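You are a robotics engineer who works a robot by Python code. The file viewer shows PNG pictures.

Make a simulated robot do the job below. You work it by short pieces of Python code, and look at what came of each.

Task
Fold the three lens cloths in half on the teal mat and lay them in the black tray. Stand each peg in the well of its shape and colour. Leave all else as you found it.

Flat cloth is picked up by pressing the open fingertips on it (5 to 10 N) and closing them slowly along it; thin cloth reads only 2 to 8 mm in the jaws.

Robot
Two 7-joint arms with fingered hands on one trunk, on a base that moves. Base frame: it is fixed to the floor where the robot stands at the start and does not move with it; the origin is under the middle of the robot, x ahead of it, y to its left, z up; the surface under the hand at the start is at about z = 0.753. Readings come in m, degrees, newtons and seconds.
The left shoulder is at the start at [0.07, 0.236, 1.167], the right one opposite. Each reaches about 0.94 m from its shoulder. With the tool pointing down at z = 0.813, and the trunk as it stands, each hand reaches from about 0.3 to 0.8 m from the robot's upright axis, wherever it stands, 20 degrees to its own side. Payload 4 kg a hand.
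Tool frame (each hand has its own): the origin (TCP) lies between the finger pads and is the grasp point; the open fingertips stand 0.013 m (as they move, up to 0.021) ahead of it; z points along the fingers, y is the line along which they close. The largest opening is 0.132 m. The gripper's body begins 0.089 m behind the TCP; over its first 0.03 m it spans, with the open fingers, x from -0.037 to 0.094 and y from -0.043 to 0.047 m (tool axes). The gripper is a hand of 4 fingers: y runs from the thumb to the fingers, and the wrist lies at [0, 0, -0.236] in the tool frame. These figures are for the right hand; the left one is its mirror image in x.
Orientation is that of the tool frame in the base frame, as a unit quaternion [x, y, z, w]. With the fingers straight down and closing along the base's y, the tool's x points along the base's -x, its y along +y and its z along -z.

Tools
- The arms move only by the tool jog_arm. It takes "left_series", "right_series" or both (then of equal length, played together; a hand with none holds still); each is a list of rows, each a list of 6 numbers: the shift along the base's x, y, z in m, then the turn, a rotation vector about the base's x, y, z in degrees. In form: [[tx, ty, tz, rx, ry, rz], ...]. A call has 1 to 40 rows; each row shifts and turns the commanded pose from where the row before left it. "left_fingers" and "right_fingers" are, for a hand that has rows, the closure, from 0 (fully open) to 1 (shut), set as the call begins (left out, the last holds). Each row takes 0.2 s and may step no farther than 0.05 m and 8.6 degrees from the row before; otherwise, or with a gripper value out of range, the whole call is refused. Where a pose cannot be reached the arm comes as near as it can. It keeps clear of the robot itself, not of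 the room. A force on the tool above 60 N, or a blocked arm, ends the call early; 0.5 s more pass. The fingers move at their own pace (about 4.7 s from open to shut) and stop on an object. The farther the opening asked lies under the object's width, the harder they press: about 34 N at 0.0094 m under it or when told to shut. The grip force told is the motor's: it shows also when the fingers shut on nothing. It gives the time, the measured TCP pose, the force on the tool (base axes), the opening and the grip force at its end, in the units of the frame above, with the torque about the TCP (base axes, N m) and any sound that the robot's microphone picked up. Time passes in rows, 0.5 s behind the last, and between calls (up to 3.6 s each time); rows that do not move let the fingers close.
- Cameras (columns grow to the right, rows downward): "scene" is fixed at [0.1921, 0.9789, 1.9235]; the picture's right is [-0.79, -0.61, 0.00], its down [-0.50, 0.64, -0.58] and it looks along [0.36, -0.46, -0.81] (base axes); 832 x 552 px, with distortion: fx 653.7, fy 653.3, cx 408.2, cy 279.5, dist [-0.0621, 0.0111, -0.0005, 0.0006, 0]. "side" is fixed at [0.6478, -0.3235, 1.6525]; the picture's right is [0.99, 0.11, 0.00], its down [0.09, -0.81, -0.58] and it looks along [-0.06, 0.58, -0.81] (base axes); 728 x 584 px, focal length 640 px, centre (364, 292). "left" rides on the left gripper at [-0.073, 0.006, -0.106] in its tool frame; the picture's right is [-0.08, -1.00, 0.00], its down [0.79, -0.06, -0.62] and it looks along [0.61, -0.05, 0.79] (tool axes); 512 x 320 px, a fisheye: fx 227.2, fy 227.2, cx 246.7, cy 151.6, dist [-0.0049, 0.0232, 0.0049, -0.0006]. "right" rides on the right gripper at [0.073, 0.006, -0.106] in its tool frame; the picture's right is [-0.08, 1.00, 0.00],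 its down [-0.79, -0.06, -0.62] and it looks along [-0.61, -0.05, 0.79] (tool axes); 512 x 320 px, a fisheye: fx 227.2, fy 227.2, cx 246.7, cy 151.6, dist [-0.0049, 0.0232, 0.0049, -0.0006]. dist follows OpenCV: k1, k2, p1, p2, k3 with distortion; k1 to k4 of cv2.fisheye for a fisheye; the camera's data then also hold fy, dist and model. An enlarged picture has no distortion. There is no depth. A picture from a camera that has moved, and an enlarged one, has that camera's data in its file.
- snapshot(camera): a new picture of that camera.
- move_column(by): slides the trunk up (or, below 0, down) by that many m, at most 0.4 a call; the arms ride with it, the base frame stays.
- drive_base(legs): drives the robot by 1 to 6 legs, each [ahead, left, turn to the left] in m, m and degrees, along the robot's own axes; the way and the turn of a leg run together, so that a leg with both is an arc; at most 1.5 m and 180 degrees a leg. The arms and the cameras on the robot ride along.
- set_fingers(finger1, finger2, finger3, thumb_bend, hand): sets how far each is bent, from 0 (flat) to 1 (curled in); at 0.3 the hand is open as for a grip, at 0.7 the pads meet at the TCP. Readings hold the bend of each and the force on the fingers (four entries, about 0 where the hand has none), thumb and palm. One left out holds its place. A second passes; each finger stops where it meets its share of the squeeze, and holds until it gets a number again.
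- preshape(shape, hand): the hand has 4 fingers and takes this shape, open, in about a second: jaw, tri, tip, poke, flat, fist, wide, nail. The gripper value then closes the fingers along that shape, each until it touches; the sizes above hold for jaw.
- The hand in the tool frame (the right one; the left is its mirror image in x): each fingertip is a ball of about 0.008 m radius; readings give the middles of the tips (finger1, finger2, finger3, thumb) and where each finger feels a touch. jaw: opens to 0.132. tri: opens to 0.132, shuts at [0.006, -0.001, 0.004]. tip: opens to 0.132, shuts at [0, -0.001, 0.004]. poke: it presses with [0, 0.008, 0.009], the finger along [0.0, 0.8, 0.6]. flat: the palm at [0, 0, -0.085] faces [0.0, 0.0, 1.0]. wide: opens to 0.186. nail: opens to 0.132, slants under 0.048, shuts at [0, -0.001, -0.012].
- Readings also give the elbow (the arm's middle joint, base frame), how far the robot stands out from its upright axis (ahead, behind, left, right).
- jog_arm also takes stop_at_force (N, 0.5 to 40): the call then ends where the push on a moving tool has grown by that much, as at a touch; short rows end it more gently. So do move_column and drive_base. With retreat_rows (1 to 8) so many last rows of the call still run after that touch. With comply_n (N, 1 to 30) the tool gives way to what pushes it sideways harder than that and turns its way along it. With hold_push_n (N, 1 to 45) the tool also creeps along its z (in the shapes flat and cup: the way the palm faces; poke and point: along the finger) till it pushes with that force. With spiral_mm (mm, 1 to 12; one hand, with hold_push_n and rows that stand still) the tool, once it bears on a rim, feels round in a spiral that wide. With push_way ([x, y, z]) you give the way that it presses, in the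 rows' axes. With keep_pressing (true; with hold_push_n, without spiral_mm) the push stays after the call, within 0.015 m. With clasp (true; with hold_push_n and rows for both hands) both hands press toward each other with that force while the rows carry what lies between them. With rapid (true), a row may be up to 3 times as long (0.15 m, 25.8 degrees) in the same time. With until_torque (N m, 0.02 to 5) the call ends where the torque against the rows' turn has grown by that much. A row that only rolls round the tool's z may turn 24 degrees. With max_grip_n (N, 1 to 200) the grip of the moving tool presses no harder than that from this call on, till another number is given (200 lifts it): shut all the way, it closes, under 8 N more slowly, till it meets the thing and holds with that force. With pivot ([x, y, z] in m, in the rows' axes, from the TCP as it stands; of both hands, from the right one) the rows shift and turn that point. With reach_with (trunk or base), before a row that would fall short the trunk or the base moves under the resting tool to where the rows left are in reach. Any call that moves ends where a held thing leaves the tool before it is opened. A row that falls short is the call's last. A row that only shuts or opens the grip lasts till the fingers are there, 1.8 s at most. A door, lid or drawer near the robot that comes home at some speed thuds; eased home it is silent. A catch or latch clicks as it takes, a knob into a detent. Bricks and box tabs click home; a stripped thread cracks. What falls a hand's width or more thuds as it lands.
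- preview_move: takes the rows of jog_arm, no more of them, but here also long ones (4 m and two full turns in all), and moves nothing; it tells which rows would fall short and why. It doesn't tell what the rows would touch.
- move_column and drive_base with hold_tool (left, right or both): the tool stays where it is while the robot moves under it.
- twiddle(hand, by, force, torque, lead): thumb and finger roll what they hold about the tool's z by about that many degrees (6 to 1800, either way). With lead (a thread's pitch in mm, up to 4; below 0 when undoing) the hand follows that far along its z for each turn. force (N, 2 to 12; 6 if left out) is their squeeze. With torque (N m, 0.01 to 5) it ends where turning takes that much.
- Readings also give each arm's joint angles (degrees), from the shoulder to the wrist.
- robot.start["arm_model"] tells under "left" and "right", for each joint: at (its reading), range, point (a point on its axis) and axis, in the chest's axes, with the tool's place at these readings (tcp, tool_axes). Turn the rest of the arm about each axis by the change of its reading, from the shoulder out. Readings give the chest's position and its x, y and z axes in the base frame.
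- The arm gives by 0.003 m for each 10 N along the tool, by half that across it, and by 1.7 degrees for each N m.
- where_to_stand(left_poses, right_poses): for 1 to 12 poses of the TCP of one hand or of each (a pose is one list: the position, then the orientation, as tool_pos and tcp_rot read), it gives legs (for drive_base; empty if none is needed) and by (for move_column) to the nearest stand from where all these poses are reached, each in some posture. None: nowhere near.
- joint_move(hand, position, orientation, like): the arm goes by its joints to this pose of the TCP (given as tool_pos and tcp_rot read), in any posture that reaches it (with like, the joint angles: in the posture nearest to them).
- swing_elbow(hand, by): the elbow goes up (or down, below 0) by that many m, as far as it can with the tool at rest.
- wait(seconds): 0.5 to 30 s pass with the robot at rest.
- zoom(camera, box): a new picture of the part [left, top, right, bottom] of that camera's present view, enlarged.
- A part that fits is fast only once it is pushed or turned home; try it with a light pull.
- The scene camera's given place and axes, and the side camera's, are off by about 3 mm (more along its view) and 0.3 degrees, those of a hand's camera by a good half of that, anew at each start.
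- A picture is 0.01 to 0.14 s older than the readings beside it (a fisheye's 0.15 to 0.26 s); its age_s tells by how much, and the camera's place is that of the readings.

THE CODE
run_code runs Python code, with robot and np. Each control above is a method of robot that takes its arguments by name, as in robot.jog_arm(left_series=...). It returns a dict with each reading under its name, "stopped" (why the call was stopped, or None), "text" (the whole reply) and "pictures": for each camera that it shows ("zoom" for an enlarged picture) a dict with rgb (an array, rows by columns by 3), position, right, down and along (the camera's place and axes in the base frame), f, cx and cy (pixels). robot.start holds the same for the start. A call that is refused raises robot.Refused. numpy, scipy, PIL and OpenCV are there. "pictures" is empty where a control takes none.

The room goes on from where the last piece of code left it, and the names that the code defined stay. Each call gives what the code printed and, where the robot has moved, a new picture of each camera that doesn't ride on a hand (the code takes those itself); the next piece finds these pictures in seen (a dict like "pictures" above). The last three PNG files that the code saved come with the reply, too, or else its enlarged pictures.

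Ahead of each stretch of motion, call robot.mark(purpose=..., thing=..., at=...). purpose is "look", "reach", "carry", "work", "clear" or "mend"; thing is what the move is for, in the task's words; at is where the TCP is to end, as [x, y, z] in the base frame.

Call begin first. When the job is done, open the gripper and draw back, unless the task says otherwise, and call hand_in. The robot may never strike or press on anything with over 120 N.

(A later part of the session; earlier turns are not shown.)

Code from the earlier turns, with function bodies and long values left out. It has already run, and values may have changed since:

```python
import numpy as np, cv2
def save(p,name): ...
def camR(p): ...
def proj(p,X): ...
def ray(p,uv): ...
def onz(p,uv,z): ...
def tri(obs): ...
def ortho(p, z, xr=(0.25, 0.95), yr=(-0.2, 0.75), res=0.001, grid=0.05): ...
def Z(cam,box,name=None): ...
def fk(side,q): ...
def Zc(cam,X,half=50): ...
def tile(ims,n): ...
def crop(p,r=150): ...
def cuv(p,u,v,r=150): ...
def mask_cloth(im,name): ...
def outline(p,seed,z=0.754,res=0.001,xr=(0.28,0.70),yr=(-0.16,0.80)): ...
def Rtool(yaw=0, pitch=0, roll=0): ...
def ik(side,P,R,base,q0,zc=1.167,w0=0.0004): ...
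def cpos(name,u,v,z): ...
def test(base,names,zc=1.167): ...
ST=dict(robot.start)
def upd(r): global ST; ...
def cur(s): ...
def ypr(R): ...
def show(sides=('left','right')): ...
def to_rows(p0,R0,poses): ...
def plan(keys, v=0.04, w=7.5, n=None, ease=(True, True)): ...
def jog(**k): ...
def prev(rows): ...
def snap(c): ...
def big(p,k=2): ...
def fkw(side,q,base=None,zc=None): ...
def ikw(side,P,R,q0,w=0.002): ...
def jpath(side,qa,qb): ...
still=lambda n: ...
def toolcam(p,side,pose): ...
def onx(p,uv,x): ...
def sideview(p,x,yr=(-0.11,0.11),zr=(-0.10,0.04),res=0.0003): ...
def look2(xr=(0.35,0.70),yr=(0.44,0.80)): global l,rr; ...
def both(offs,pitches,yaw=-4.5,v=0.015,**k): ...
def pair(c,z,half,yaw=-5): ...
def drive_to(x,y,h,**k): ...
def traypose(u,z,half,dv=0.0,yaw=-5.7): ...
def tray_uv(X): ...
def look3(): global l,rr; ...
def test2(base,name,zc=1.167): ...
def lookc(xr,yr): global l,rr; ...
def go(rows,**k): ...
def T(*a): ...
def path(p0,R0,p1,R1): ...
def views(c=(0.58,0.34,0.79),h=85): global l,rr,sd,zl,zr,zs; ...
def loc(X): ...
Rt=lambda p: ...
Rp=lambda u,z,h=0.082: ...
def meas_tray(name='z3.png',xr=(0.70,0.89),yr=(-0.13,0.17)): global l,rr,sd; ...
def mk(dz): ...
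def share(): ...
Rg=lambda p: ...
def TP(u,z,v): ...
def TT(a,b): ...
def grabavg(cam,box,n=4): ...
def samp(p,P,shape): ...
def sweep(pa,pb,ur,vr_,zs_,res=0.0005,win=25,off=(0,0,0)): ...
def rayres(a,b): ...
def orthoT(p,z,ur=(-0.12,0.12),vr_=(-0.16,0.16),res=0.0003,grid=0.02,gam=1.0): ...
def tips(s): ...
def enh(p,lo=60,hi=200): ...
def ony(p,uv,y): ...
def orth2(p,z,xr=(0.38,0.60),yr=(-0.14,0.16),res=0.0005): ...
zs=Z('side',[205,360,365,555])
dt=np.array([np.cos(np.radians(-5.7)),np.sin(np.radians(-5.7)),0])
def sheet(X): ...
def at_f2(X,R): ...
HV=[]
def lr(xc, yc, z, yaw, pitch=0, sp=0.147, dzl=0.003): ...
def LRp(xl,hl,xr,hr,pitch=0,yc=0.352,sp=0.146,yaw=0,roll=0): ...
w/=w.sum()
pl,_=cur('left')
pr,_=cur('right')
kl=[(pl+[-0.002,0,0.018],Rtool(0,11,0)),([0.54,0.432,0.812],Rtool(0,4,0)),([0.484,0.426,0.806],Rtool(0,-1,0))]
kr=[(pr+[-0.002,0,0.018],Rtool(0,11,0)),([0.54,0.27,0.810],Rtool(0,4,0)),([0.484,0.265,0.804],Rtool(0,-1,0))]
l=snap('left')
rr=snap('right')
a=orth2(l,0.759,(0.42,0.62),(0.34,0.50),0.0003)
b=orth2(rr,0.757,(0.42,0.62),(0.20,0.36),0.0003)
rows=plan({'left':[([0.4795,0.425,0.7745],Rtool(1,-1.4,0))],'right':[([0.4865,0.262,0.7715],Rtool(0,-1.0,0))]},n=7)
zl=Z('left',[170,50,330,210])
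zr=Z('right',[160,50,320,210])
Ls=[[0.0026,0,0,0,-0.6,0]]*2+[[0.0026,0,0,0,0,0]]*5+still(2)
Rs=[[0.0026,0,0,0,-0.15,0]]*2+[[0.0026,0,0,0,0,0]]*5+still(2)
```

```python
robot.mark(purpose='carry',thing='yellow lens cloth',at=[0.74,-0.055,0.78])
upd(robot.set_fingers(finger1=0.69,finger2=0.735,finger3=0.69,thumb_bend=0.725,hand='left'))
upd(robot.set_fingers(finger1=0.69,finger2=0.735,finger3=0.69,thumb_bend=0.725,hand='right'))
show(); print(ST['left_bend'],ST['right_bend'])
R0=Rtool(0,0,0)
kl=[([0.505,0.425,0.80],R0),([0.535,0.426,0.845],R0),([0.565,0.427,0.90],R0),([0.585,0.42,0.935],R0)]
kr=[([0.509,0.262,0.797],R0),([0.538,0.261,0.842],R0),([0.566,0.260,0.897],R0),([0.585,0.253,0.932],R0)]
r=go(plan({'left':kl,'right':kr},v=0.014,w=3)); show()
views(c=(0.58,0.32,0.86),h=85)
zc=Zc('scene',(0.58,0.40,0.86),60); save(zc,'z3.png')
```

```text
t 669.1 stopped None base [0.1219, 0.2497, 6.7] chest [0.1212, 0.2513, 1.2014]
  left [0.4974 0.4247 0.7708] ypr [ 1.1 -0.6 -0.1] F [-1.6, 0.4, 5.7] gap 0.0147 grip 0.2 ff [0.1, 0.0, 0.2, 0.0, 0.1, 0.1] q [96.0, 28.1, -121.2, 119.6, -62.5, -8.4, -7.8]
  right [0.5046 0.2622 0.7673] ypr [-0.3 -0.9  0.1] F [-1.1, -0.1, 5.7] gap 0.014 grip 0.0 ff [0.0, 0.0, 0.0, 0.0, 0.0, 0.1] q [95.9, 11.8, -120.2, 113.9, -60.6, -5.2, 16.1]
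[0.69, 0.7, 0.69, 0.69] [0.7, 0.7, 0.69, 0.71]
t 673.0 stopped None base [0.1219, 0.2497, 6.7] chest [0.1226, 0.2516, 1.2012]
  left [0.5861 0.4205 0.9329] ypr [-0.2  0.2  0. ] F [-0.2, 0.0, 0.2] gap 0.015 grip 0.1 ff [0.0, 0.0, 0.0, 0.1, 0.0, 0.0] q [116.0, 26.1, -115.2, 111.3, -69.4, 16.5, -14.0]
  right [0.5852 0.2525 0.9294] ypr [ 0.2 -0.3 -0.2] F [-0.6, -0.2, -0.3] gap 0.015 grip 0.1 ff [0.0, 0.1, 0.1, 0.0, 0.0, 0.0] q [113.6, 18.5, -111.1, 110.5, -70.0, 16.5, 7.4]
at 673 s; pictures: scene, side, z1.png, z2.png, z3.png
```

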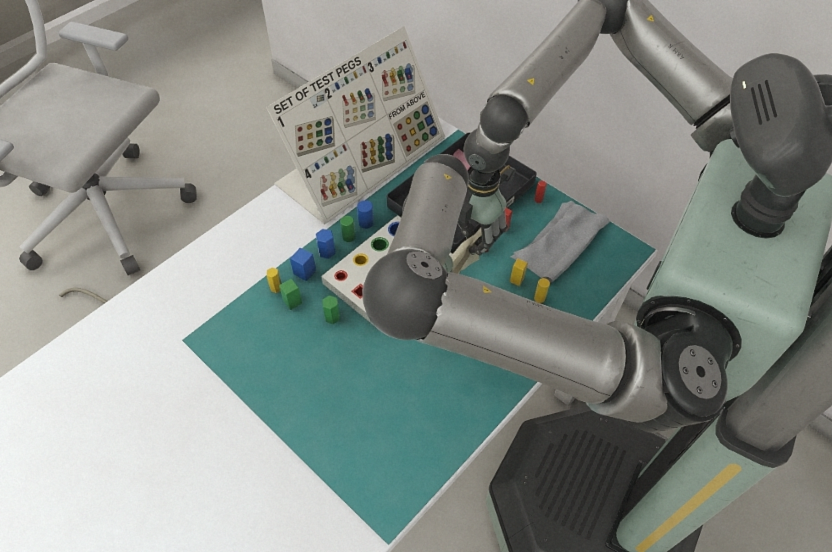

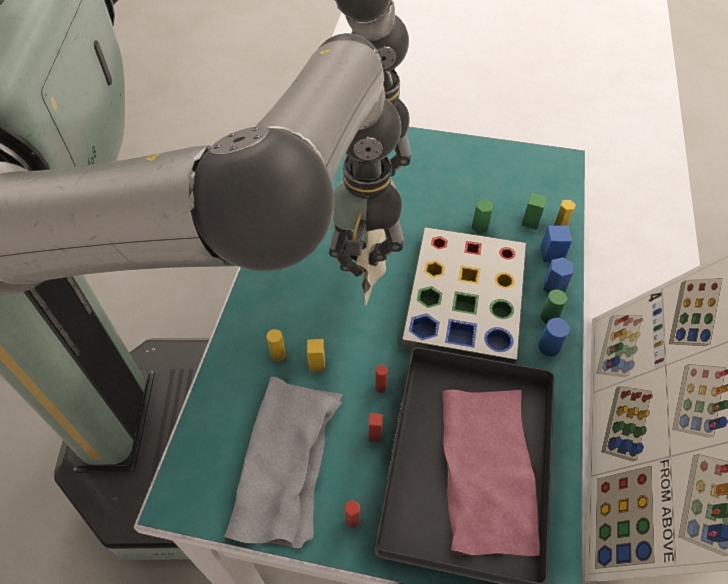

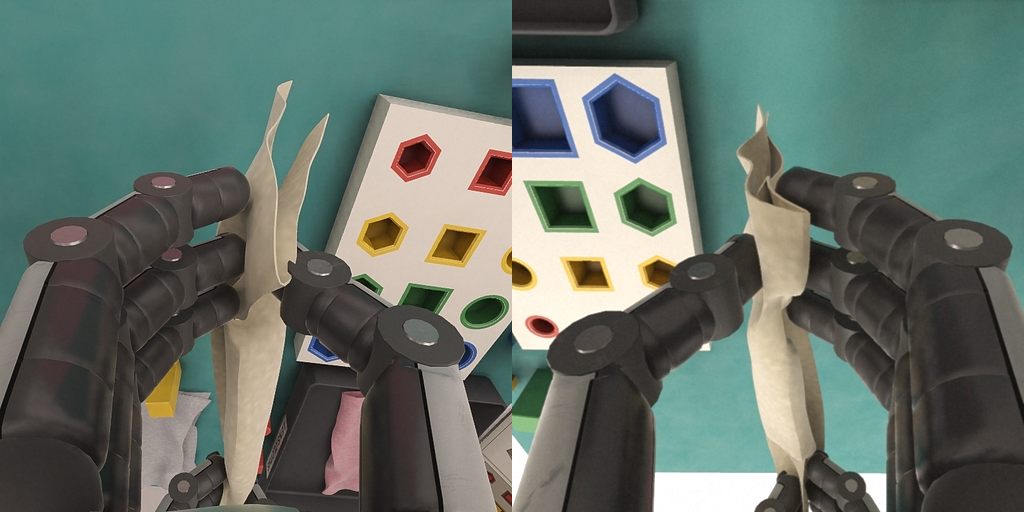

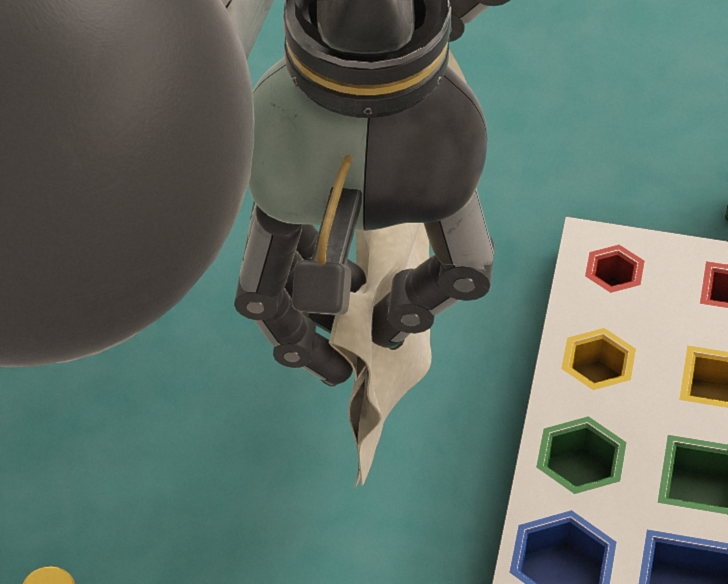

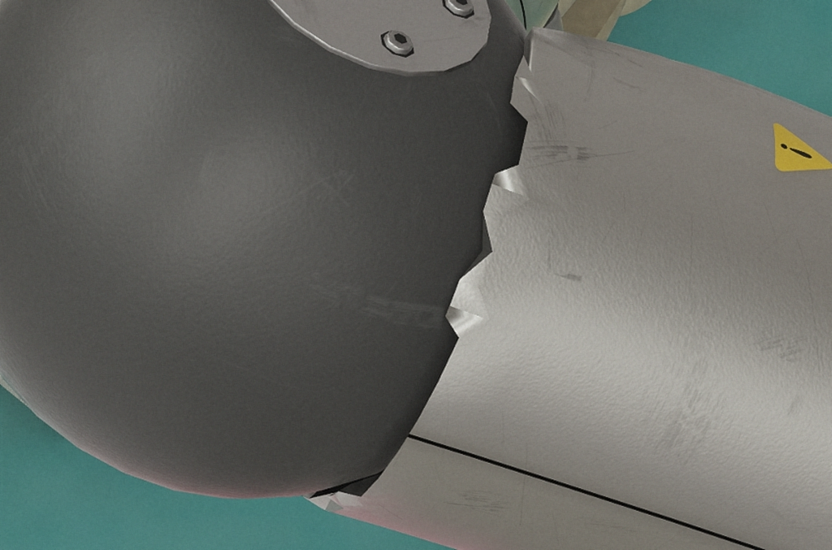

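```python
T((zr,(247,104)),(zs,(358,486)))
for cam,boxes in (('left',[[280,50,400,170]]),('right',[[100,30,230,160]])):
    for b in boxes: HV.append((cam,Z(cam,b)))
R0=Rtool(6,4,0)
def pair(c,yaw,pitch,sp=0.168,dzl=0.003):
    a=np.radians(yaw); ey=np.array([-np.sin(a),np.cos(a),0]); R=Rtool(yaw,pitch,0); c=np.array(c,float)
    return (c+ey*sp/2+[0,0,dzl],R),(c-ey*sp/2,R)
def keys(k): return {'left':[a for a,b in k],'right':[b for a,b in k]}
r=go(plan(keys([pair((0.66,0.315,0.952),8,5)]),v=0.018,w=3))
r=drive_to(0.16,0.27,-18); show()
views(c=(0.70,0.08,0.86),h=110)
zc=Zc('scene',(0.70,0.15,0.86),60); save(zc,'z3.png')
```

```text
[0.5916 0.2188 0.8509] [0.0033 0.0033]
t 677.3 stopped None base [0.1531, 0.269, -17.9] chest [0.1609, 0.2698, 1.2003]
  left [0.6997 0.1854 0.9556] ypr [-16.6   5.1   0.1] F [0.0, 0.1, 0.4] gap 0.015 grip 0.0 ff [0.0, 0.0, 0.0, 0.0, 0.1, 0.0] q [116.0, 19.9, -113.6, 100.3, -70.8, 16.3, -9.8]
  right [0.6523 0.0237 0.9525] ypr [-16.4   5.4  -0. ] F [-0.7, 0.4, -0.3] gap 0.015 grip 0.1 ff [0.1, 0.0, 0.1, 0.1, 0.0, 0.0] q [117.1, 19.8, -115.9, 100.4, -68.3, 16.7, -12.0]
at 678 s; pictures: scene, side, z1.png, z2.png, z3.png
```

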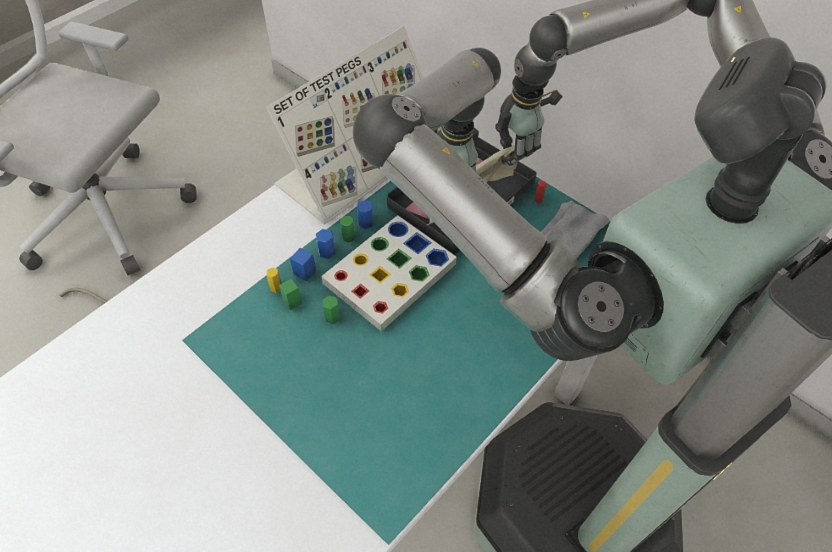

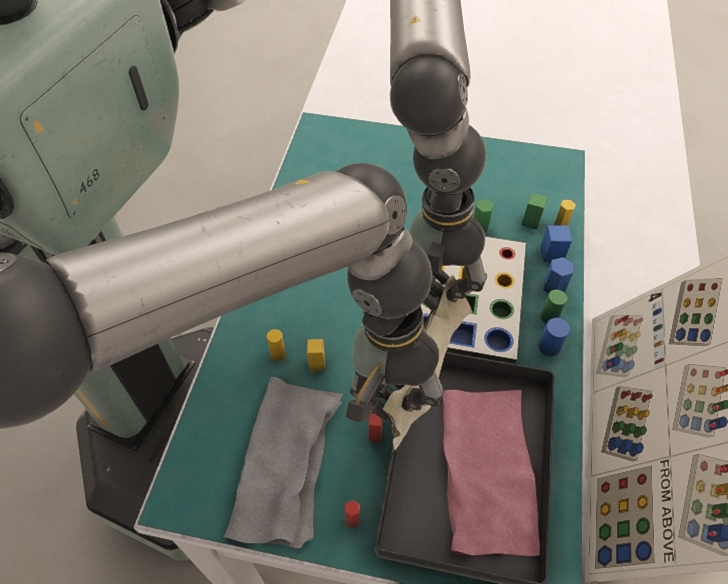

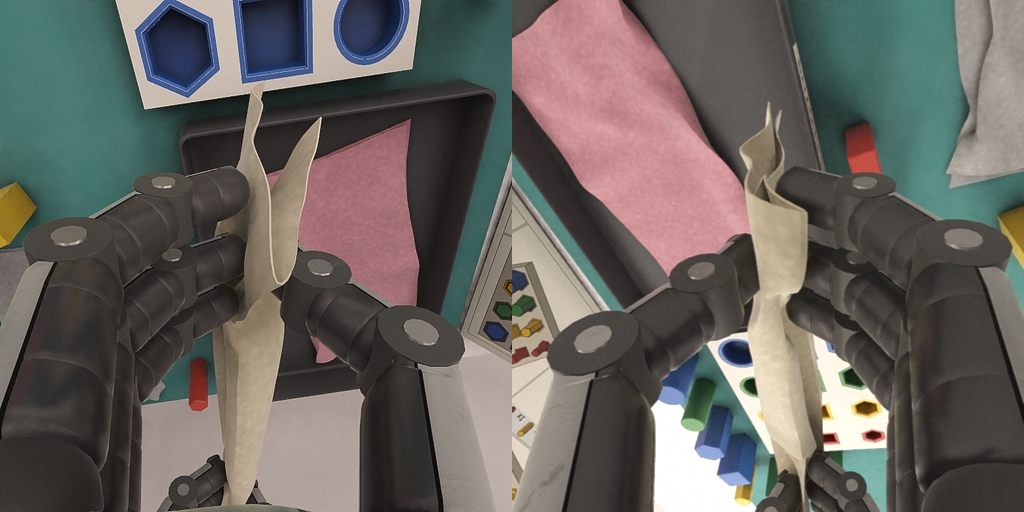

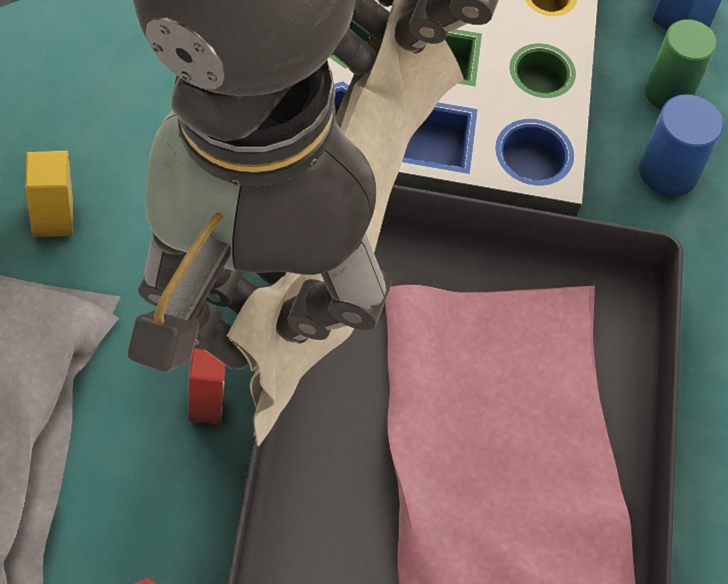

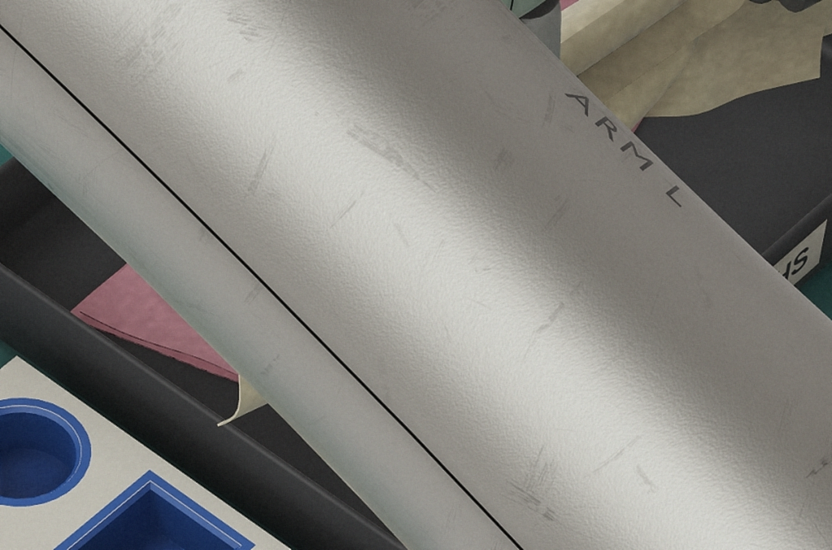

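```python
for cam,boxes in (('left',[[170,0,340,100]]),):
    for b in boxes: HV.append((cam,Z(cam,b)))
pl,Rl=cur('left'); pr,Rr=cur('right')
a=np.radians(-16.5); ex=np.array([np.cos(a),np.sin(a),0]); ey=np.array([-ex[1],ex[0],0]); cc=(pl+pr)/2
def loc(X): d=X-cc; return np.round([d@ex,d@ey,d[2]],4)
X=T((zr,(268,109)),(zc,(820,76))); print(loc(X))
X=T((zr,(257,101)),(zs,(258,445))); print(loc(X))
X=T((zl,(262,85)),(zc,(218,425))); print(loc(X))
for z in (0.84,0.85,0.86,0.87,0.88): print(z,loc(onz(zl,(262,85),z)[0]),loc(onz(zl,(321,117),z)[0]), np.round(proj(zs,onz(zl,(321,117),z)[0])[0]))
zs2=Z('side',[420,255,500,335]); save(zs2,'z2.png')
zl2=Z('left',[210,40,310,180]); save(big(zl2,2),'z1.png')
```

```text
[ 0.6509 -0.0051  0.8575] [0.0042 0.0042]
[ 0.0071 -0.1122 -0.0966]
[ 0.6537 -0.0135  0.8767] [0.0016 0.0016]
[ 0.0121 -0.1195 -0.0773]
[0.7275 0.2109 0.8251] [0.003 0.003]
[ 0.0192  0.1166 -0.129 ]
0.84 [ 0.0156  0.1168 -0.1141] [ 0.05    0.1028 -0.1141] [465. 142.]
0.85 [ 0.0142  0.1186 -0.1041] [ 0.0471  0.1053 -0.1041] [464. 128.]
0.86 [ 0.0128  0.1205 -0.0941] [ 0.0442  0.1078 -0.0941] [462. 113.]
0.87 [ 0.0115  0.1223 -0.0841] [ 0.0413  0.1102 -0.0841] [461.  98.]
0.88 [ 0.0101  0.1241 -0.0741] [ 0.0383  0.1127 -0.0741] [460.  83.]
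at 678 s; pictures: z2.png, z1.png
```

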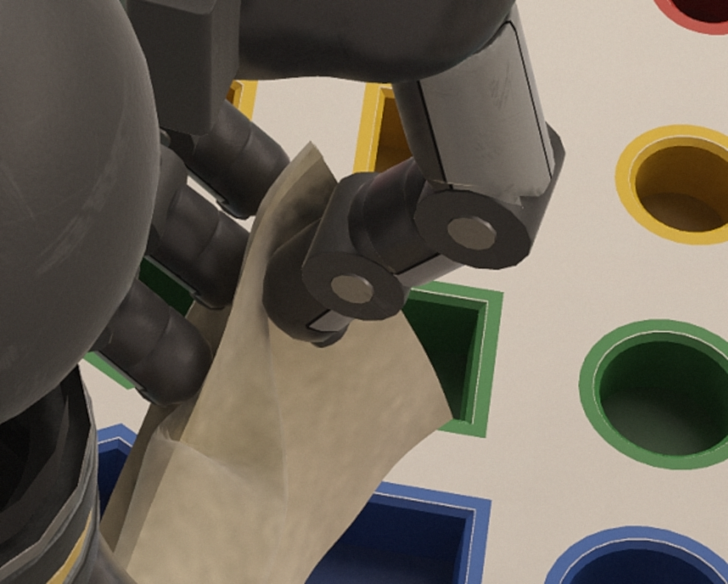

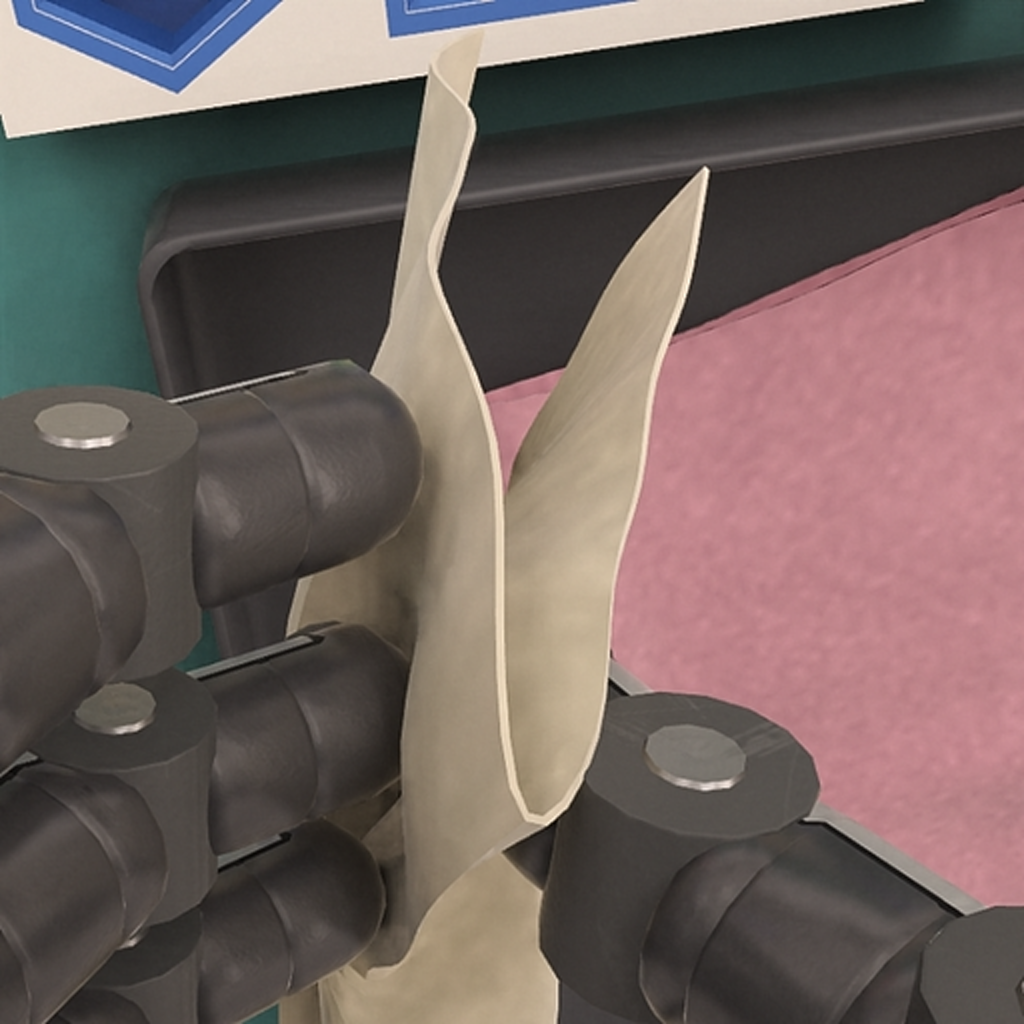

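```python
X=T((zl,(321,117)),(zs2,(452,420))); print(loc(X))
def tp(ul,hl,ur,hr,pitch,vc=0.002,sp=0.168):
    R=Rt(pitch); o=R@np.array([0,0,0.004])
    return (TP(ul,0.7645+hl,vc+sp/2)-o,R),(TP(ur,0.762+hr,vc-sp/2)-o,R)
k=[tp(0.015,0.176,0.008,0.172,8,vc=0.012),tp(0.055,0.145,0.055,0.138,10),tp(0.058,0.116,0.060,0.107,10)]
robot.mark(purpose='carry',thing='yellow lens cloth',at=tp(-0.025,0.014,-0.021,0.012,6)[1][0].tolist())
r=go(plan(keys(k),v=0.018,w=3)); show()
views(c=(0.80,0.0,0.80),h=100)
```

```text
[0.7454 0.2023 0.8818] [0.001 0.001]
[ 0.0388  0.1134 -0.0723]
t 681.6 stopped None base [0.1531, 0.269, -17.8] chest [0.1619, 0.2685, 1.2003]
  left [0.8255 0.1058 0.8842] ypr [-5.7  9.9  0.2] F [0.0, -0.1, 0.3] gap 0.015 grip 0.0 ff [0.1, 0.0, 0.1, 0.1, 0.1, 0.0] q [103.2, 0.4, -121.7, 58.5, -65.8, 17.8, -17.2]
  right [ 0.8115 -0.0624  0.8721] ypr [-5.5 10.   0.2] F [-0.6, 0.4, -0.1] gap 0.015 grip 0.0 ff [0.1, 0.0, 0.1, 0.1, 0.1, 0.1] q [102.8, 7.3, -128.2, 55.6, -56.8, 24.0, -47.4]
at 682 s; pictures: scene, side, z1.png, z2.png
```

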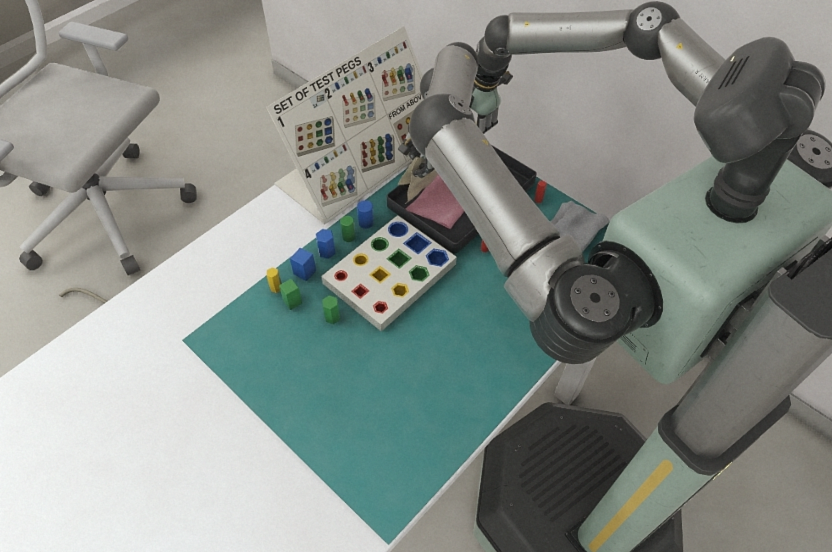

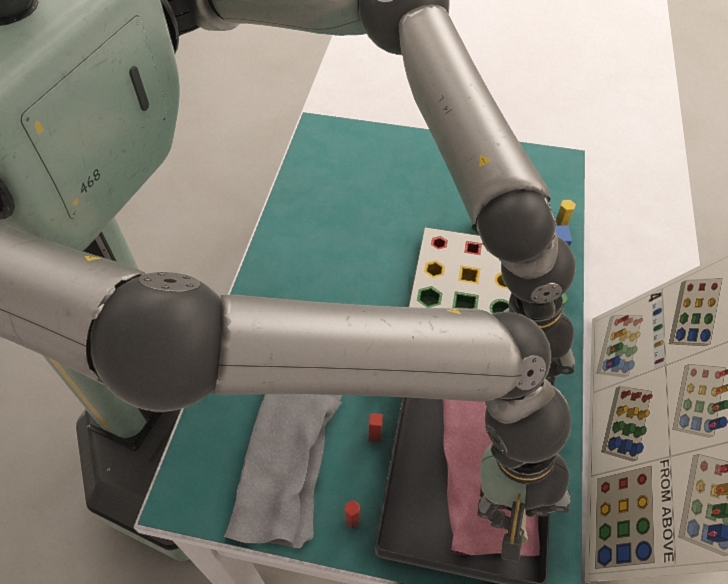

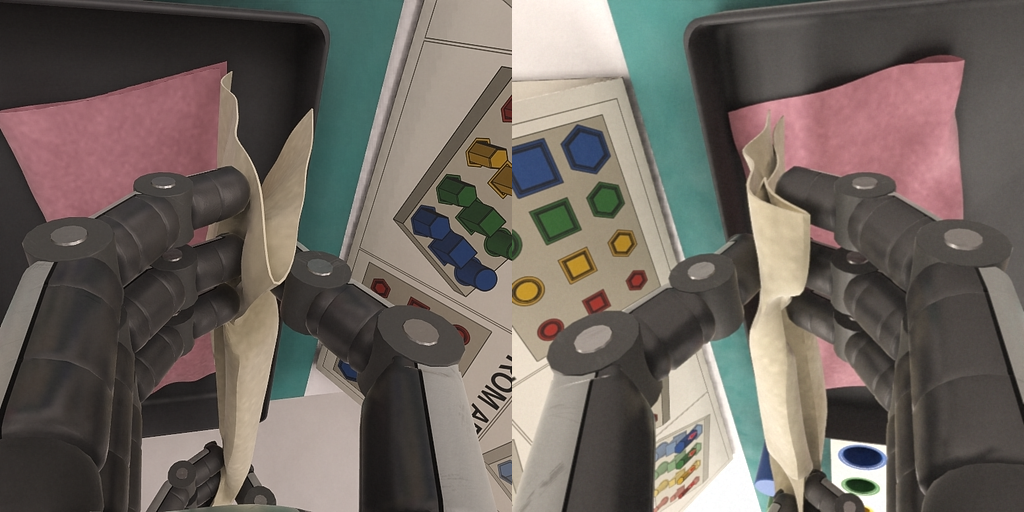

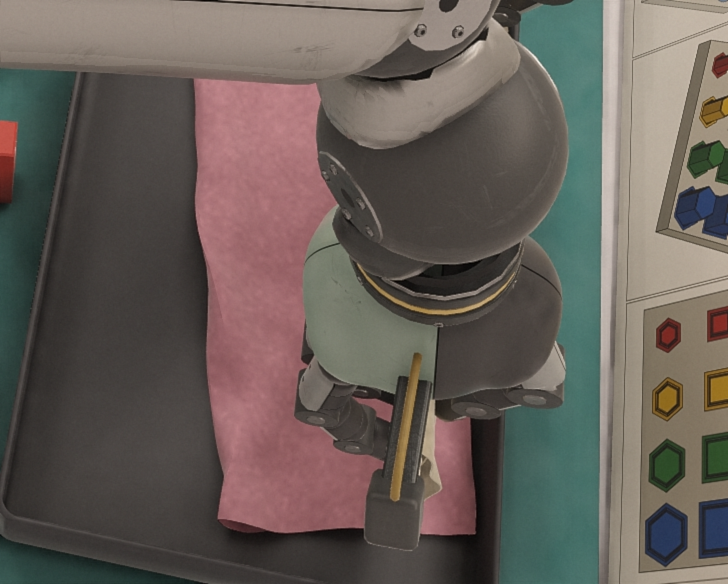

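```python
k=[tp(0.047,0.098,0.050,0.088,10),tp(0.022,0.076,0.026,0.067,10),tp(-0.005,0.052,0.000,0.044,9)]
r=go(plan(keys(k),v=0.008,w=3)); show()
views(c=(0.78,0.0,0.79),h=100)
```

```text
t 684.9 stopped None base [0.1531, 0.269, -17.8] chest [0.1617, 0.2687, 1.2004]
  left [0.763  0.1127 0.8207] ypr [-5.7  9.2  0.2] F [0.1, 0.0, 0.3] gap 0.015 grip 0.0 ff [0.1, 0.0, 0.0, 0.1, 0.0, 0.0] q [99.5, 4.1, -120.8, 73.6, -62.3, 7.9, -6.8]
  right [ 0.7507 -0.055   0.8106] ypr [-6.   8.8 -0.2] F [-0.8, 0.2, -0.3] gap 0.015 grip 0.1 ff [0.1, 0.0, 0.0, 0.0, 0.0, 0.0] q [100.0, 15.3, -125.9, 72.6, -54.4, 11.8, -40.9]
at 685 s; pictures: scene, side, z1.png, z2.png
```

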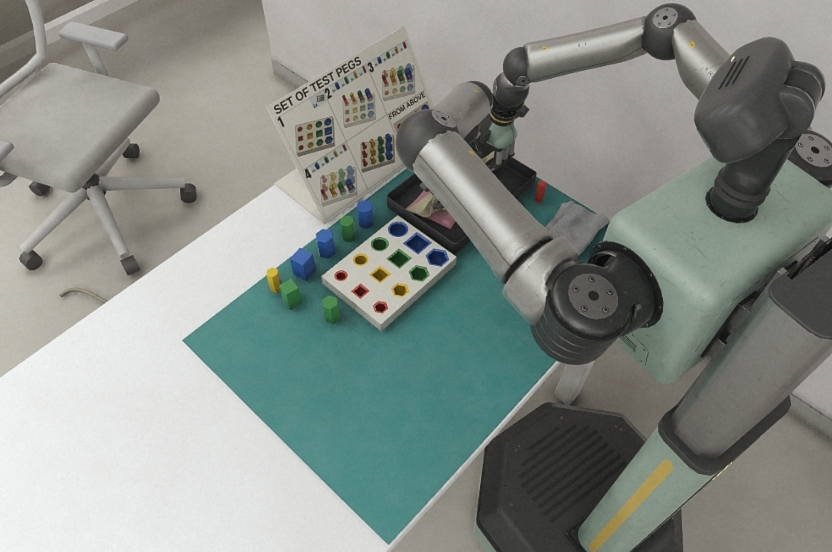

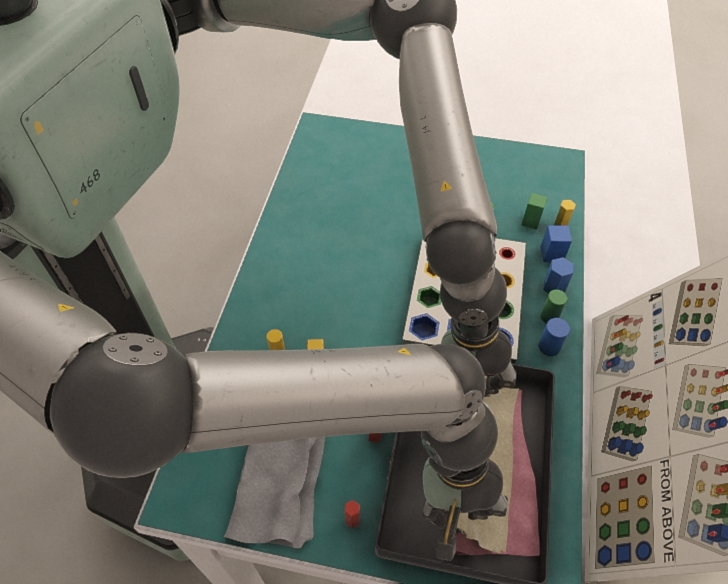

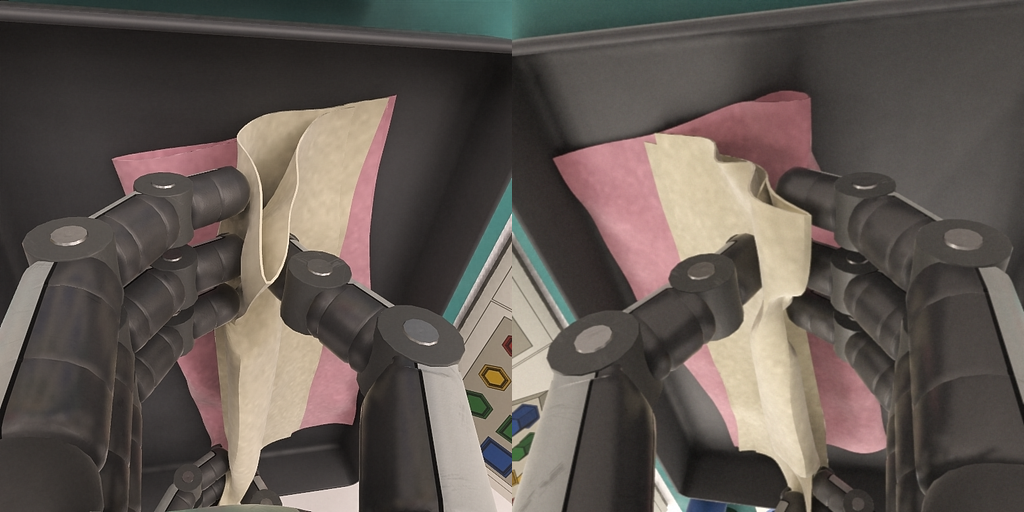

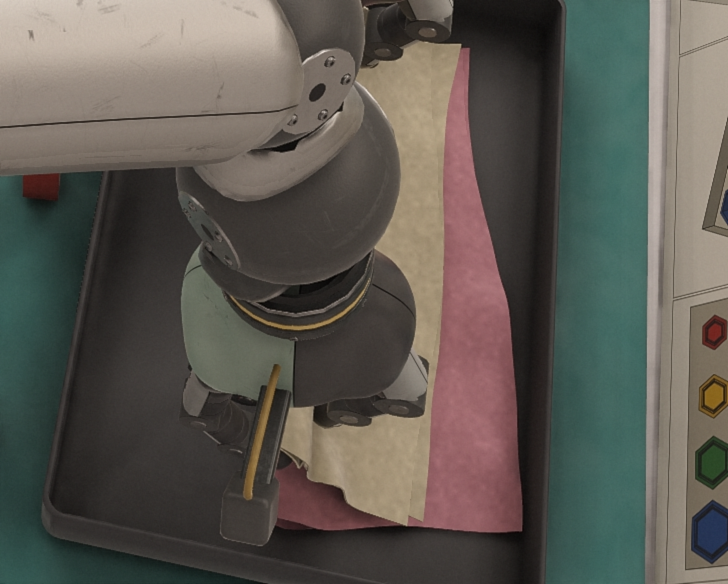

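```python
k=[tp(-0.019,0.034,-0.013,0.029,7),tp(-0.029,0.019,-0.022,0.018,5)]
r=go(plan(keys(k),v=0.007,w=3)); show()
views(c=(0.78,0.0,0.79),h=100)
```

```text
t 687.0 stopped None base [0.1531, 0.269, -17.8] chest [0.1618, 0.2686, 1.2004]
  left [0.7395 0.114  0.7867] ypr [-5.7  4.8 -0.3] F [0.0, 0.0, 0.4] gap 0.015 grip 0.0 ff [0.0, 0.1, 0.0, 0.1, 0.1, 0.0] q [95.7, 4.1, -120.7, 72.6, -61.4, 9.2, -7.3]
  right [ 0.7296 -0.0535  0.7842] ypr [-5.8  5.2  0.1] F [-0.6, 0.0, 0.0] gap 0.015 grip 0.0 ff [0.1, 0.0, 0.1, 0.0, 0.1, 0.0] q [97.6, 15.1, -126.6, 72.1, -54.9, 13.1, -41.6]
at 688 s; pictures: scene, side, z1.png, z2.png
```

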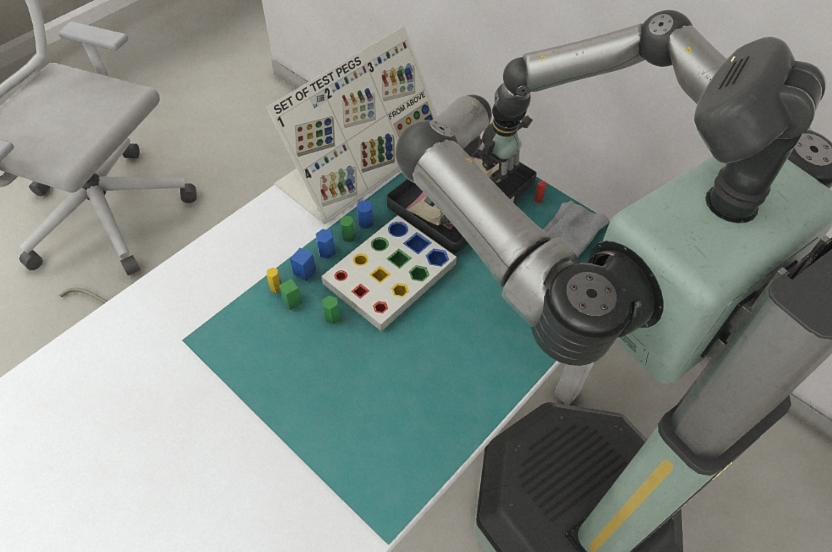

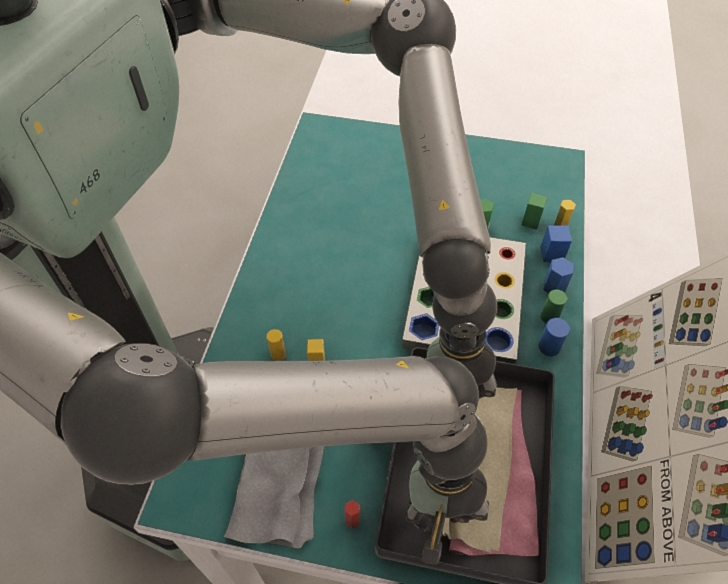

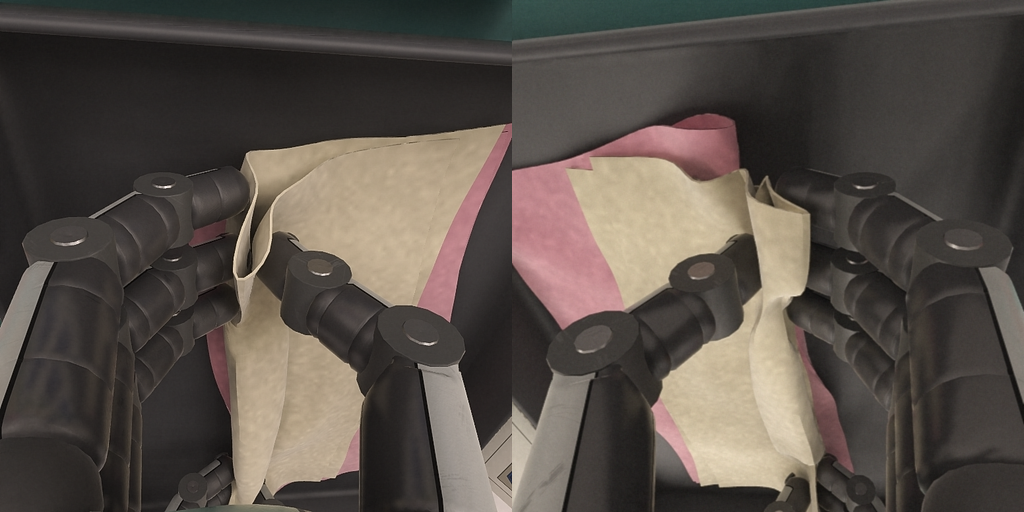

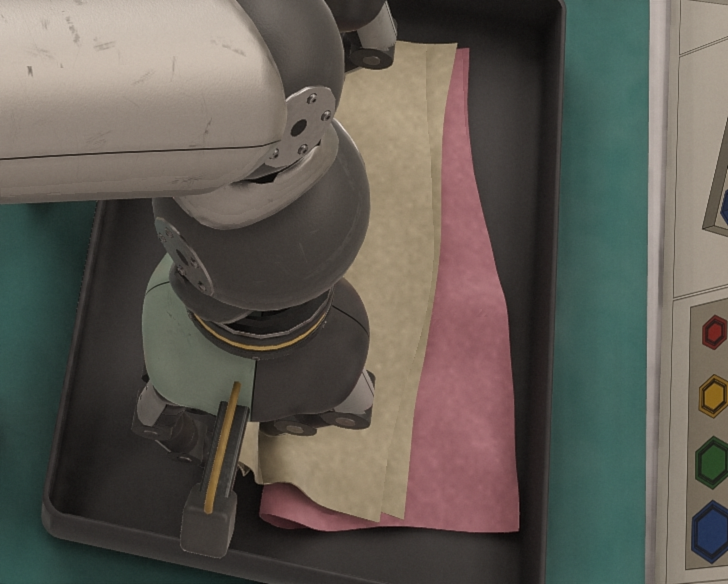

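```python
pl,_=cur('left'); pr,_=cur('right')
def rel(p,du,dz): return p+dt*du+np.array([0,0,dz])
steps=[(-0.010,0.007,3),(-0.022,0.020,1),(-0.034,0.044,0),(-0.045,0.075,0)]
rows=plan({'left':[(rel(pl,a,b),Rt(c)) for a,b,c in steps],'right':[(rel(pr,a,b),Rt(c)) for a,b,c in steps]},v=0.008,w=3)
for s in rows: rows[s]=still(3)+[list(x) for x in rows[s]]
robot.mark(purpose='clear',thing='yellow lens cloth',at=rel(pr,-0.045,0.075).tolist())
r=go(rows,left_fingers=0.72,right_fingers=0.72); show()
views(c=(0.76,0.02,0.78),h=105)
```

```text
t 692.2 stopped None base [0.1531, 0.269, -17.8] chest [0.1614, 0.2684, 1.2002]
  left [0.695  0.1187 0.8622] ypr [-5.8  0.2  0.1] F [0.1, 0.1, 0.3] gap 0.0371 grip 0.1 ff [0.0, 0.0, 0.0, 0.1, 0.0, 0.0] q [103.4, 7.2, -115.3, 82.9, -68.1, 15.6, -2.3]
  right [ 0.6851 -0.0495  0.8592] ypr [-5.7  0.  -0.2] F [-0.5, 0.0, -0.3] gap 0.0381 grip 0.1 ff [0.1, 0.1, 0.1, 0.0, 0.1, 0.0] q [106.2, 19.5, -123.1, 82.6, -64.4, 18.3, -39.1]
at 692 s; pictures: scene, side, z1.png, z2.png
```

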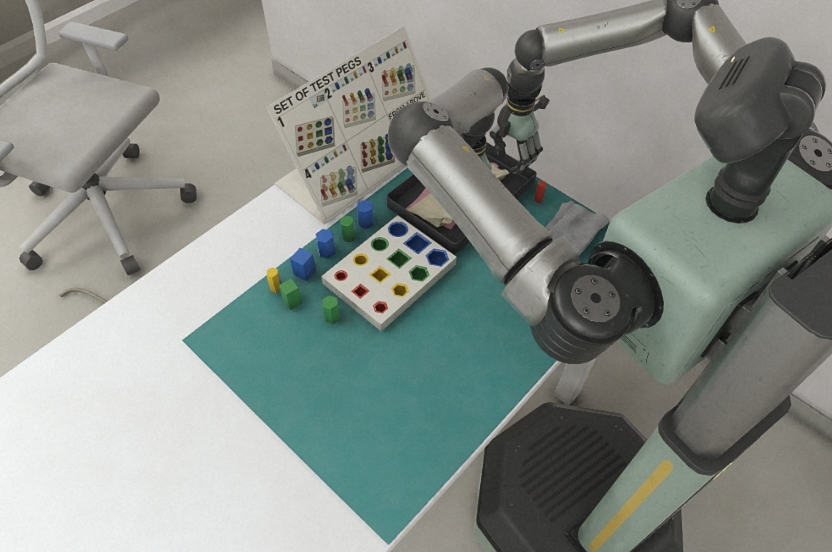

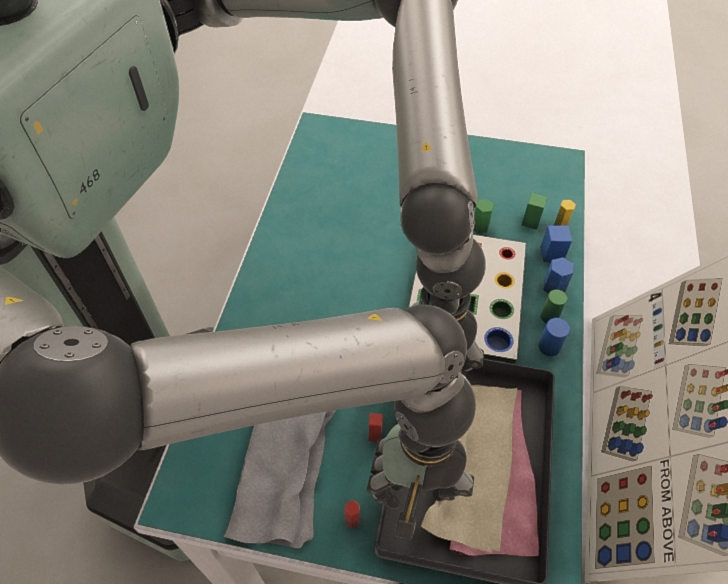

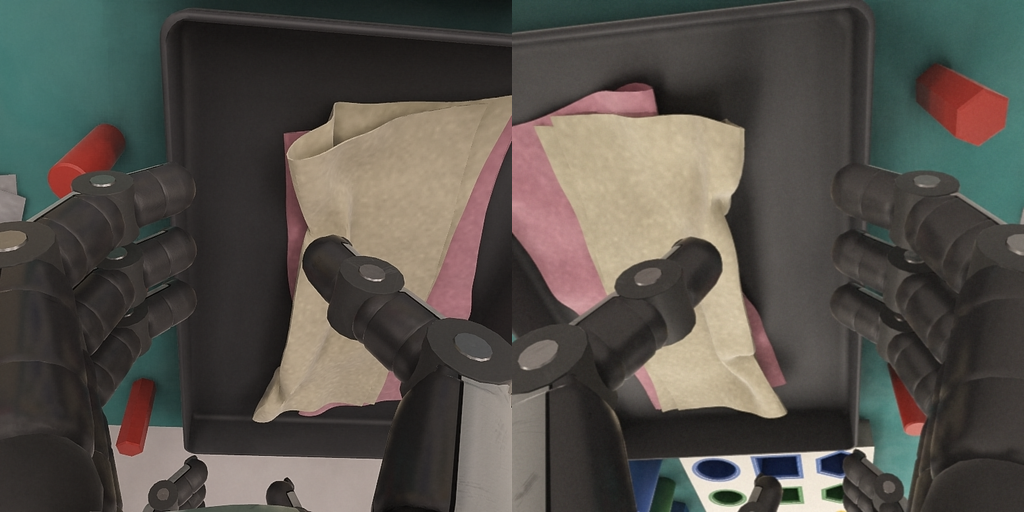

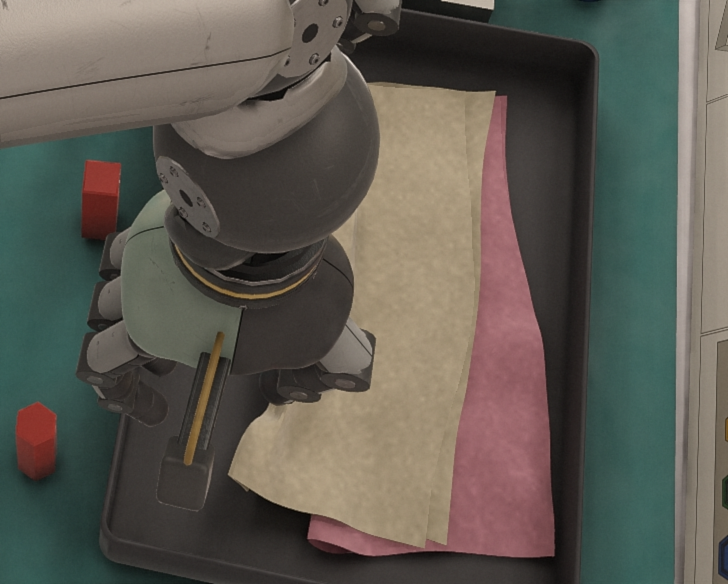

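```python
X=T((zl,(289,153)),(zr,(275,414))); print(tray_uv(X))
X=T((zr,(232,130)),(zl,(254,417))); print(tray_uv(X))
X=T((zr,(232,130)),(zs,(230,475))); print(tray_uv(X))
print(tray_uv(onz(zl,(335,101),0.764)[0]))
zl2=Z('left',[240,50,340,150]); zr2=Z('right',[170,40,270,140]); save(tile([zl2['rgb'],zr2['rgb']],2),'z1.png')
zr3=Z('right',[170,150,270,250]); zl3=Z('left',[220,150,320,250]); save(tile([zl3['rgb'],zr3['rgb']],2),'z2.png')
zc=Zc('scene',(0.75,0.12,0.78),40); save(zc,'z3.png')
```

```text
[0.7157 0.1318 0.7951] [0.0012 0.0012]
[-0.0546  0.1009]
[ 0.6974 -0.0761  0.7934] [0.0014 0.0014]
[-0.0521 -0.1078]
[ 0.6972 -0.0807  0.8004] [0.0027 0.0027]
[-0.0519 -0.1124]
[-0.0327  0.1175]
at 692 s; pictures: z1.png, z2.png, z3.png
```

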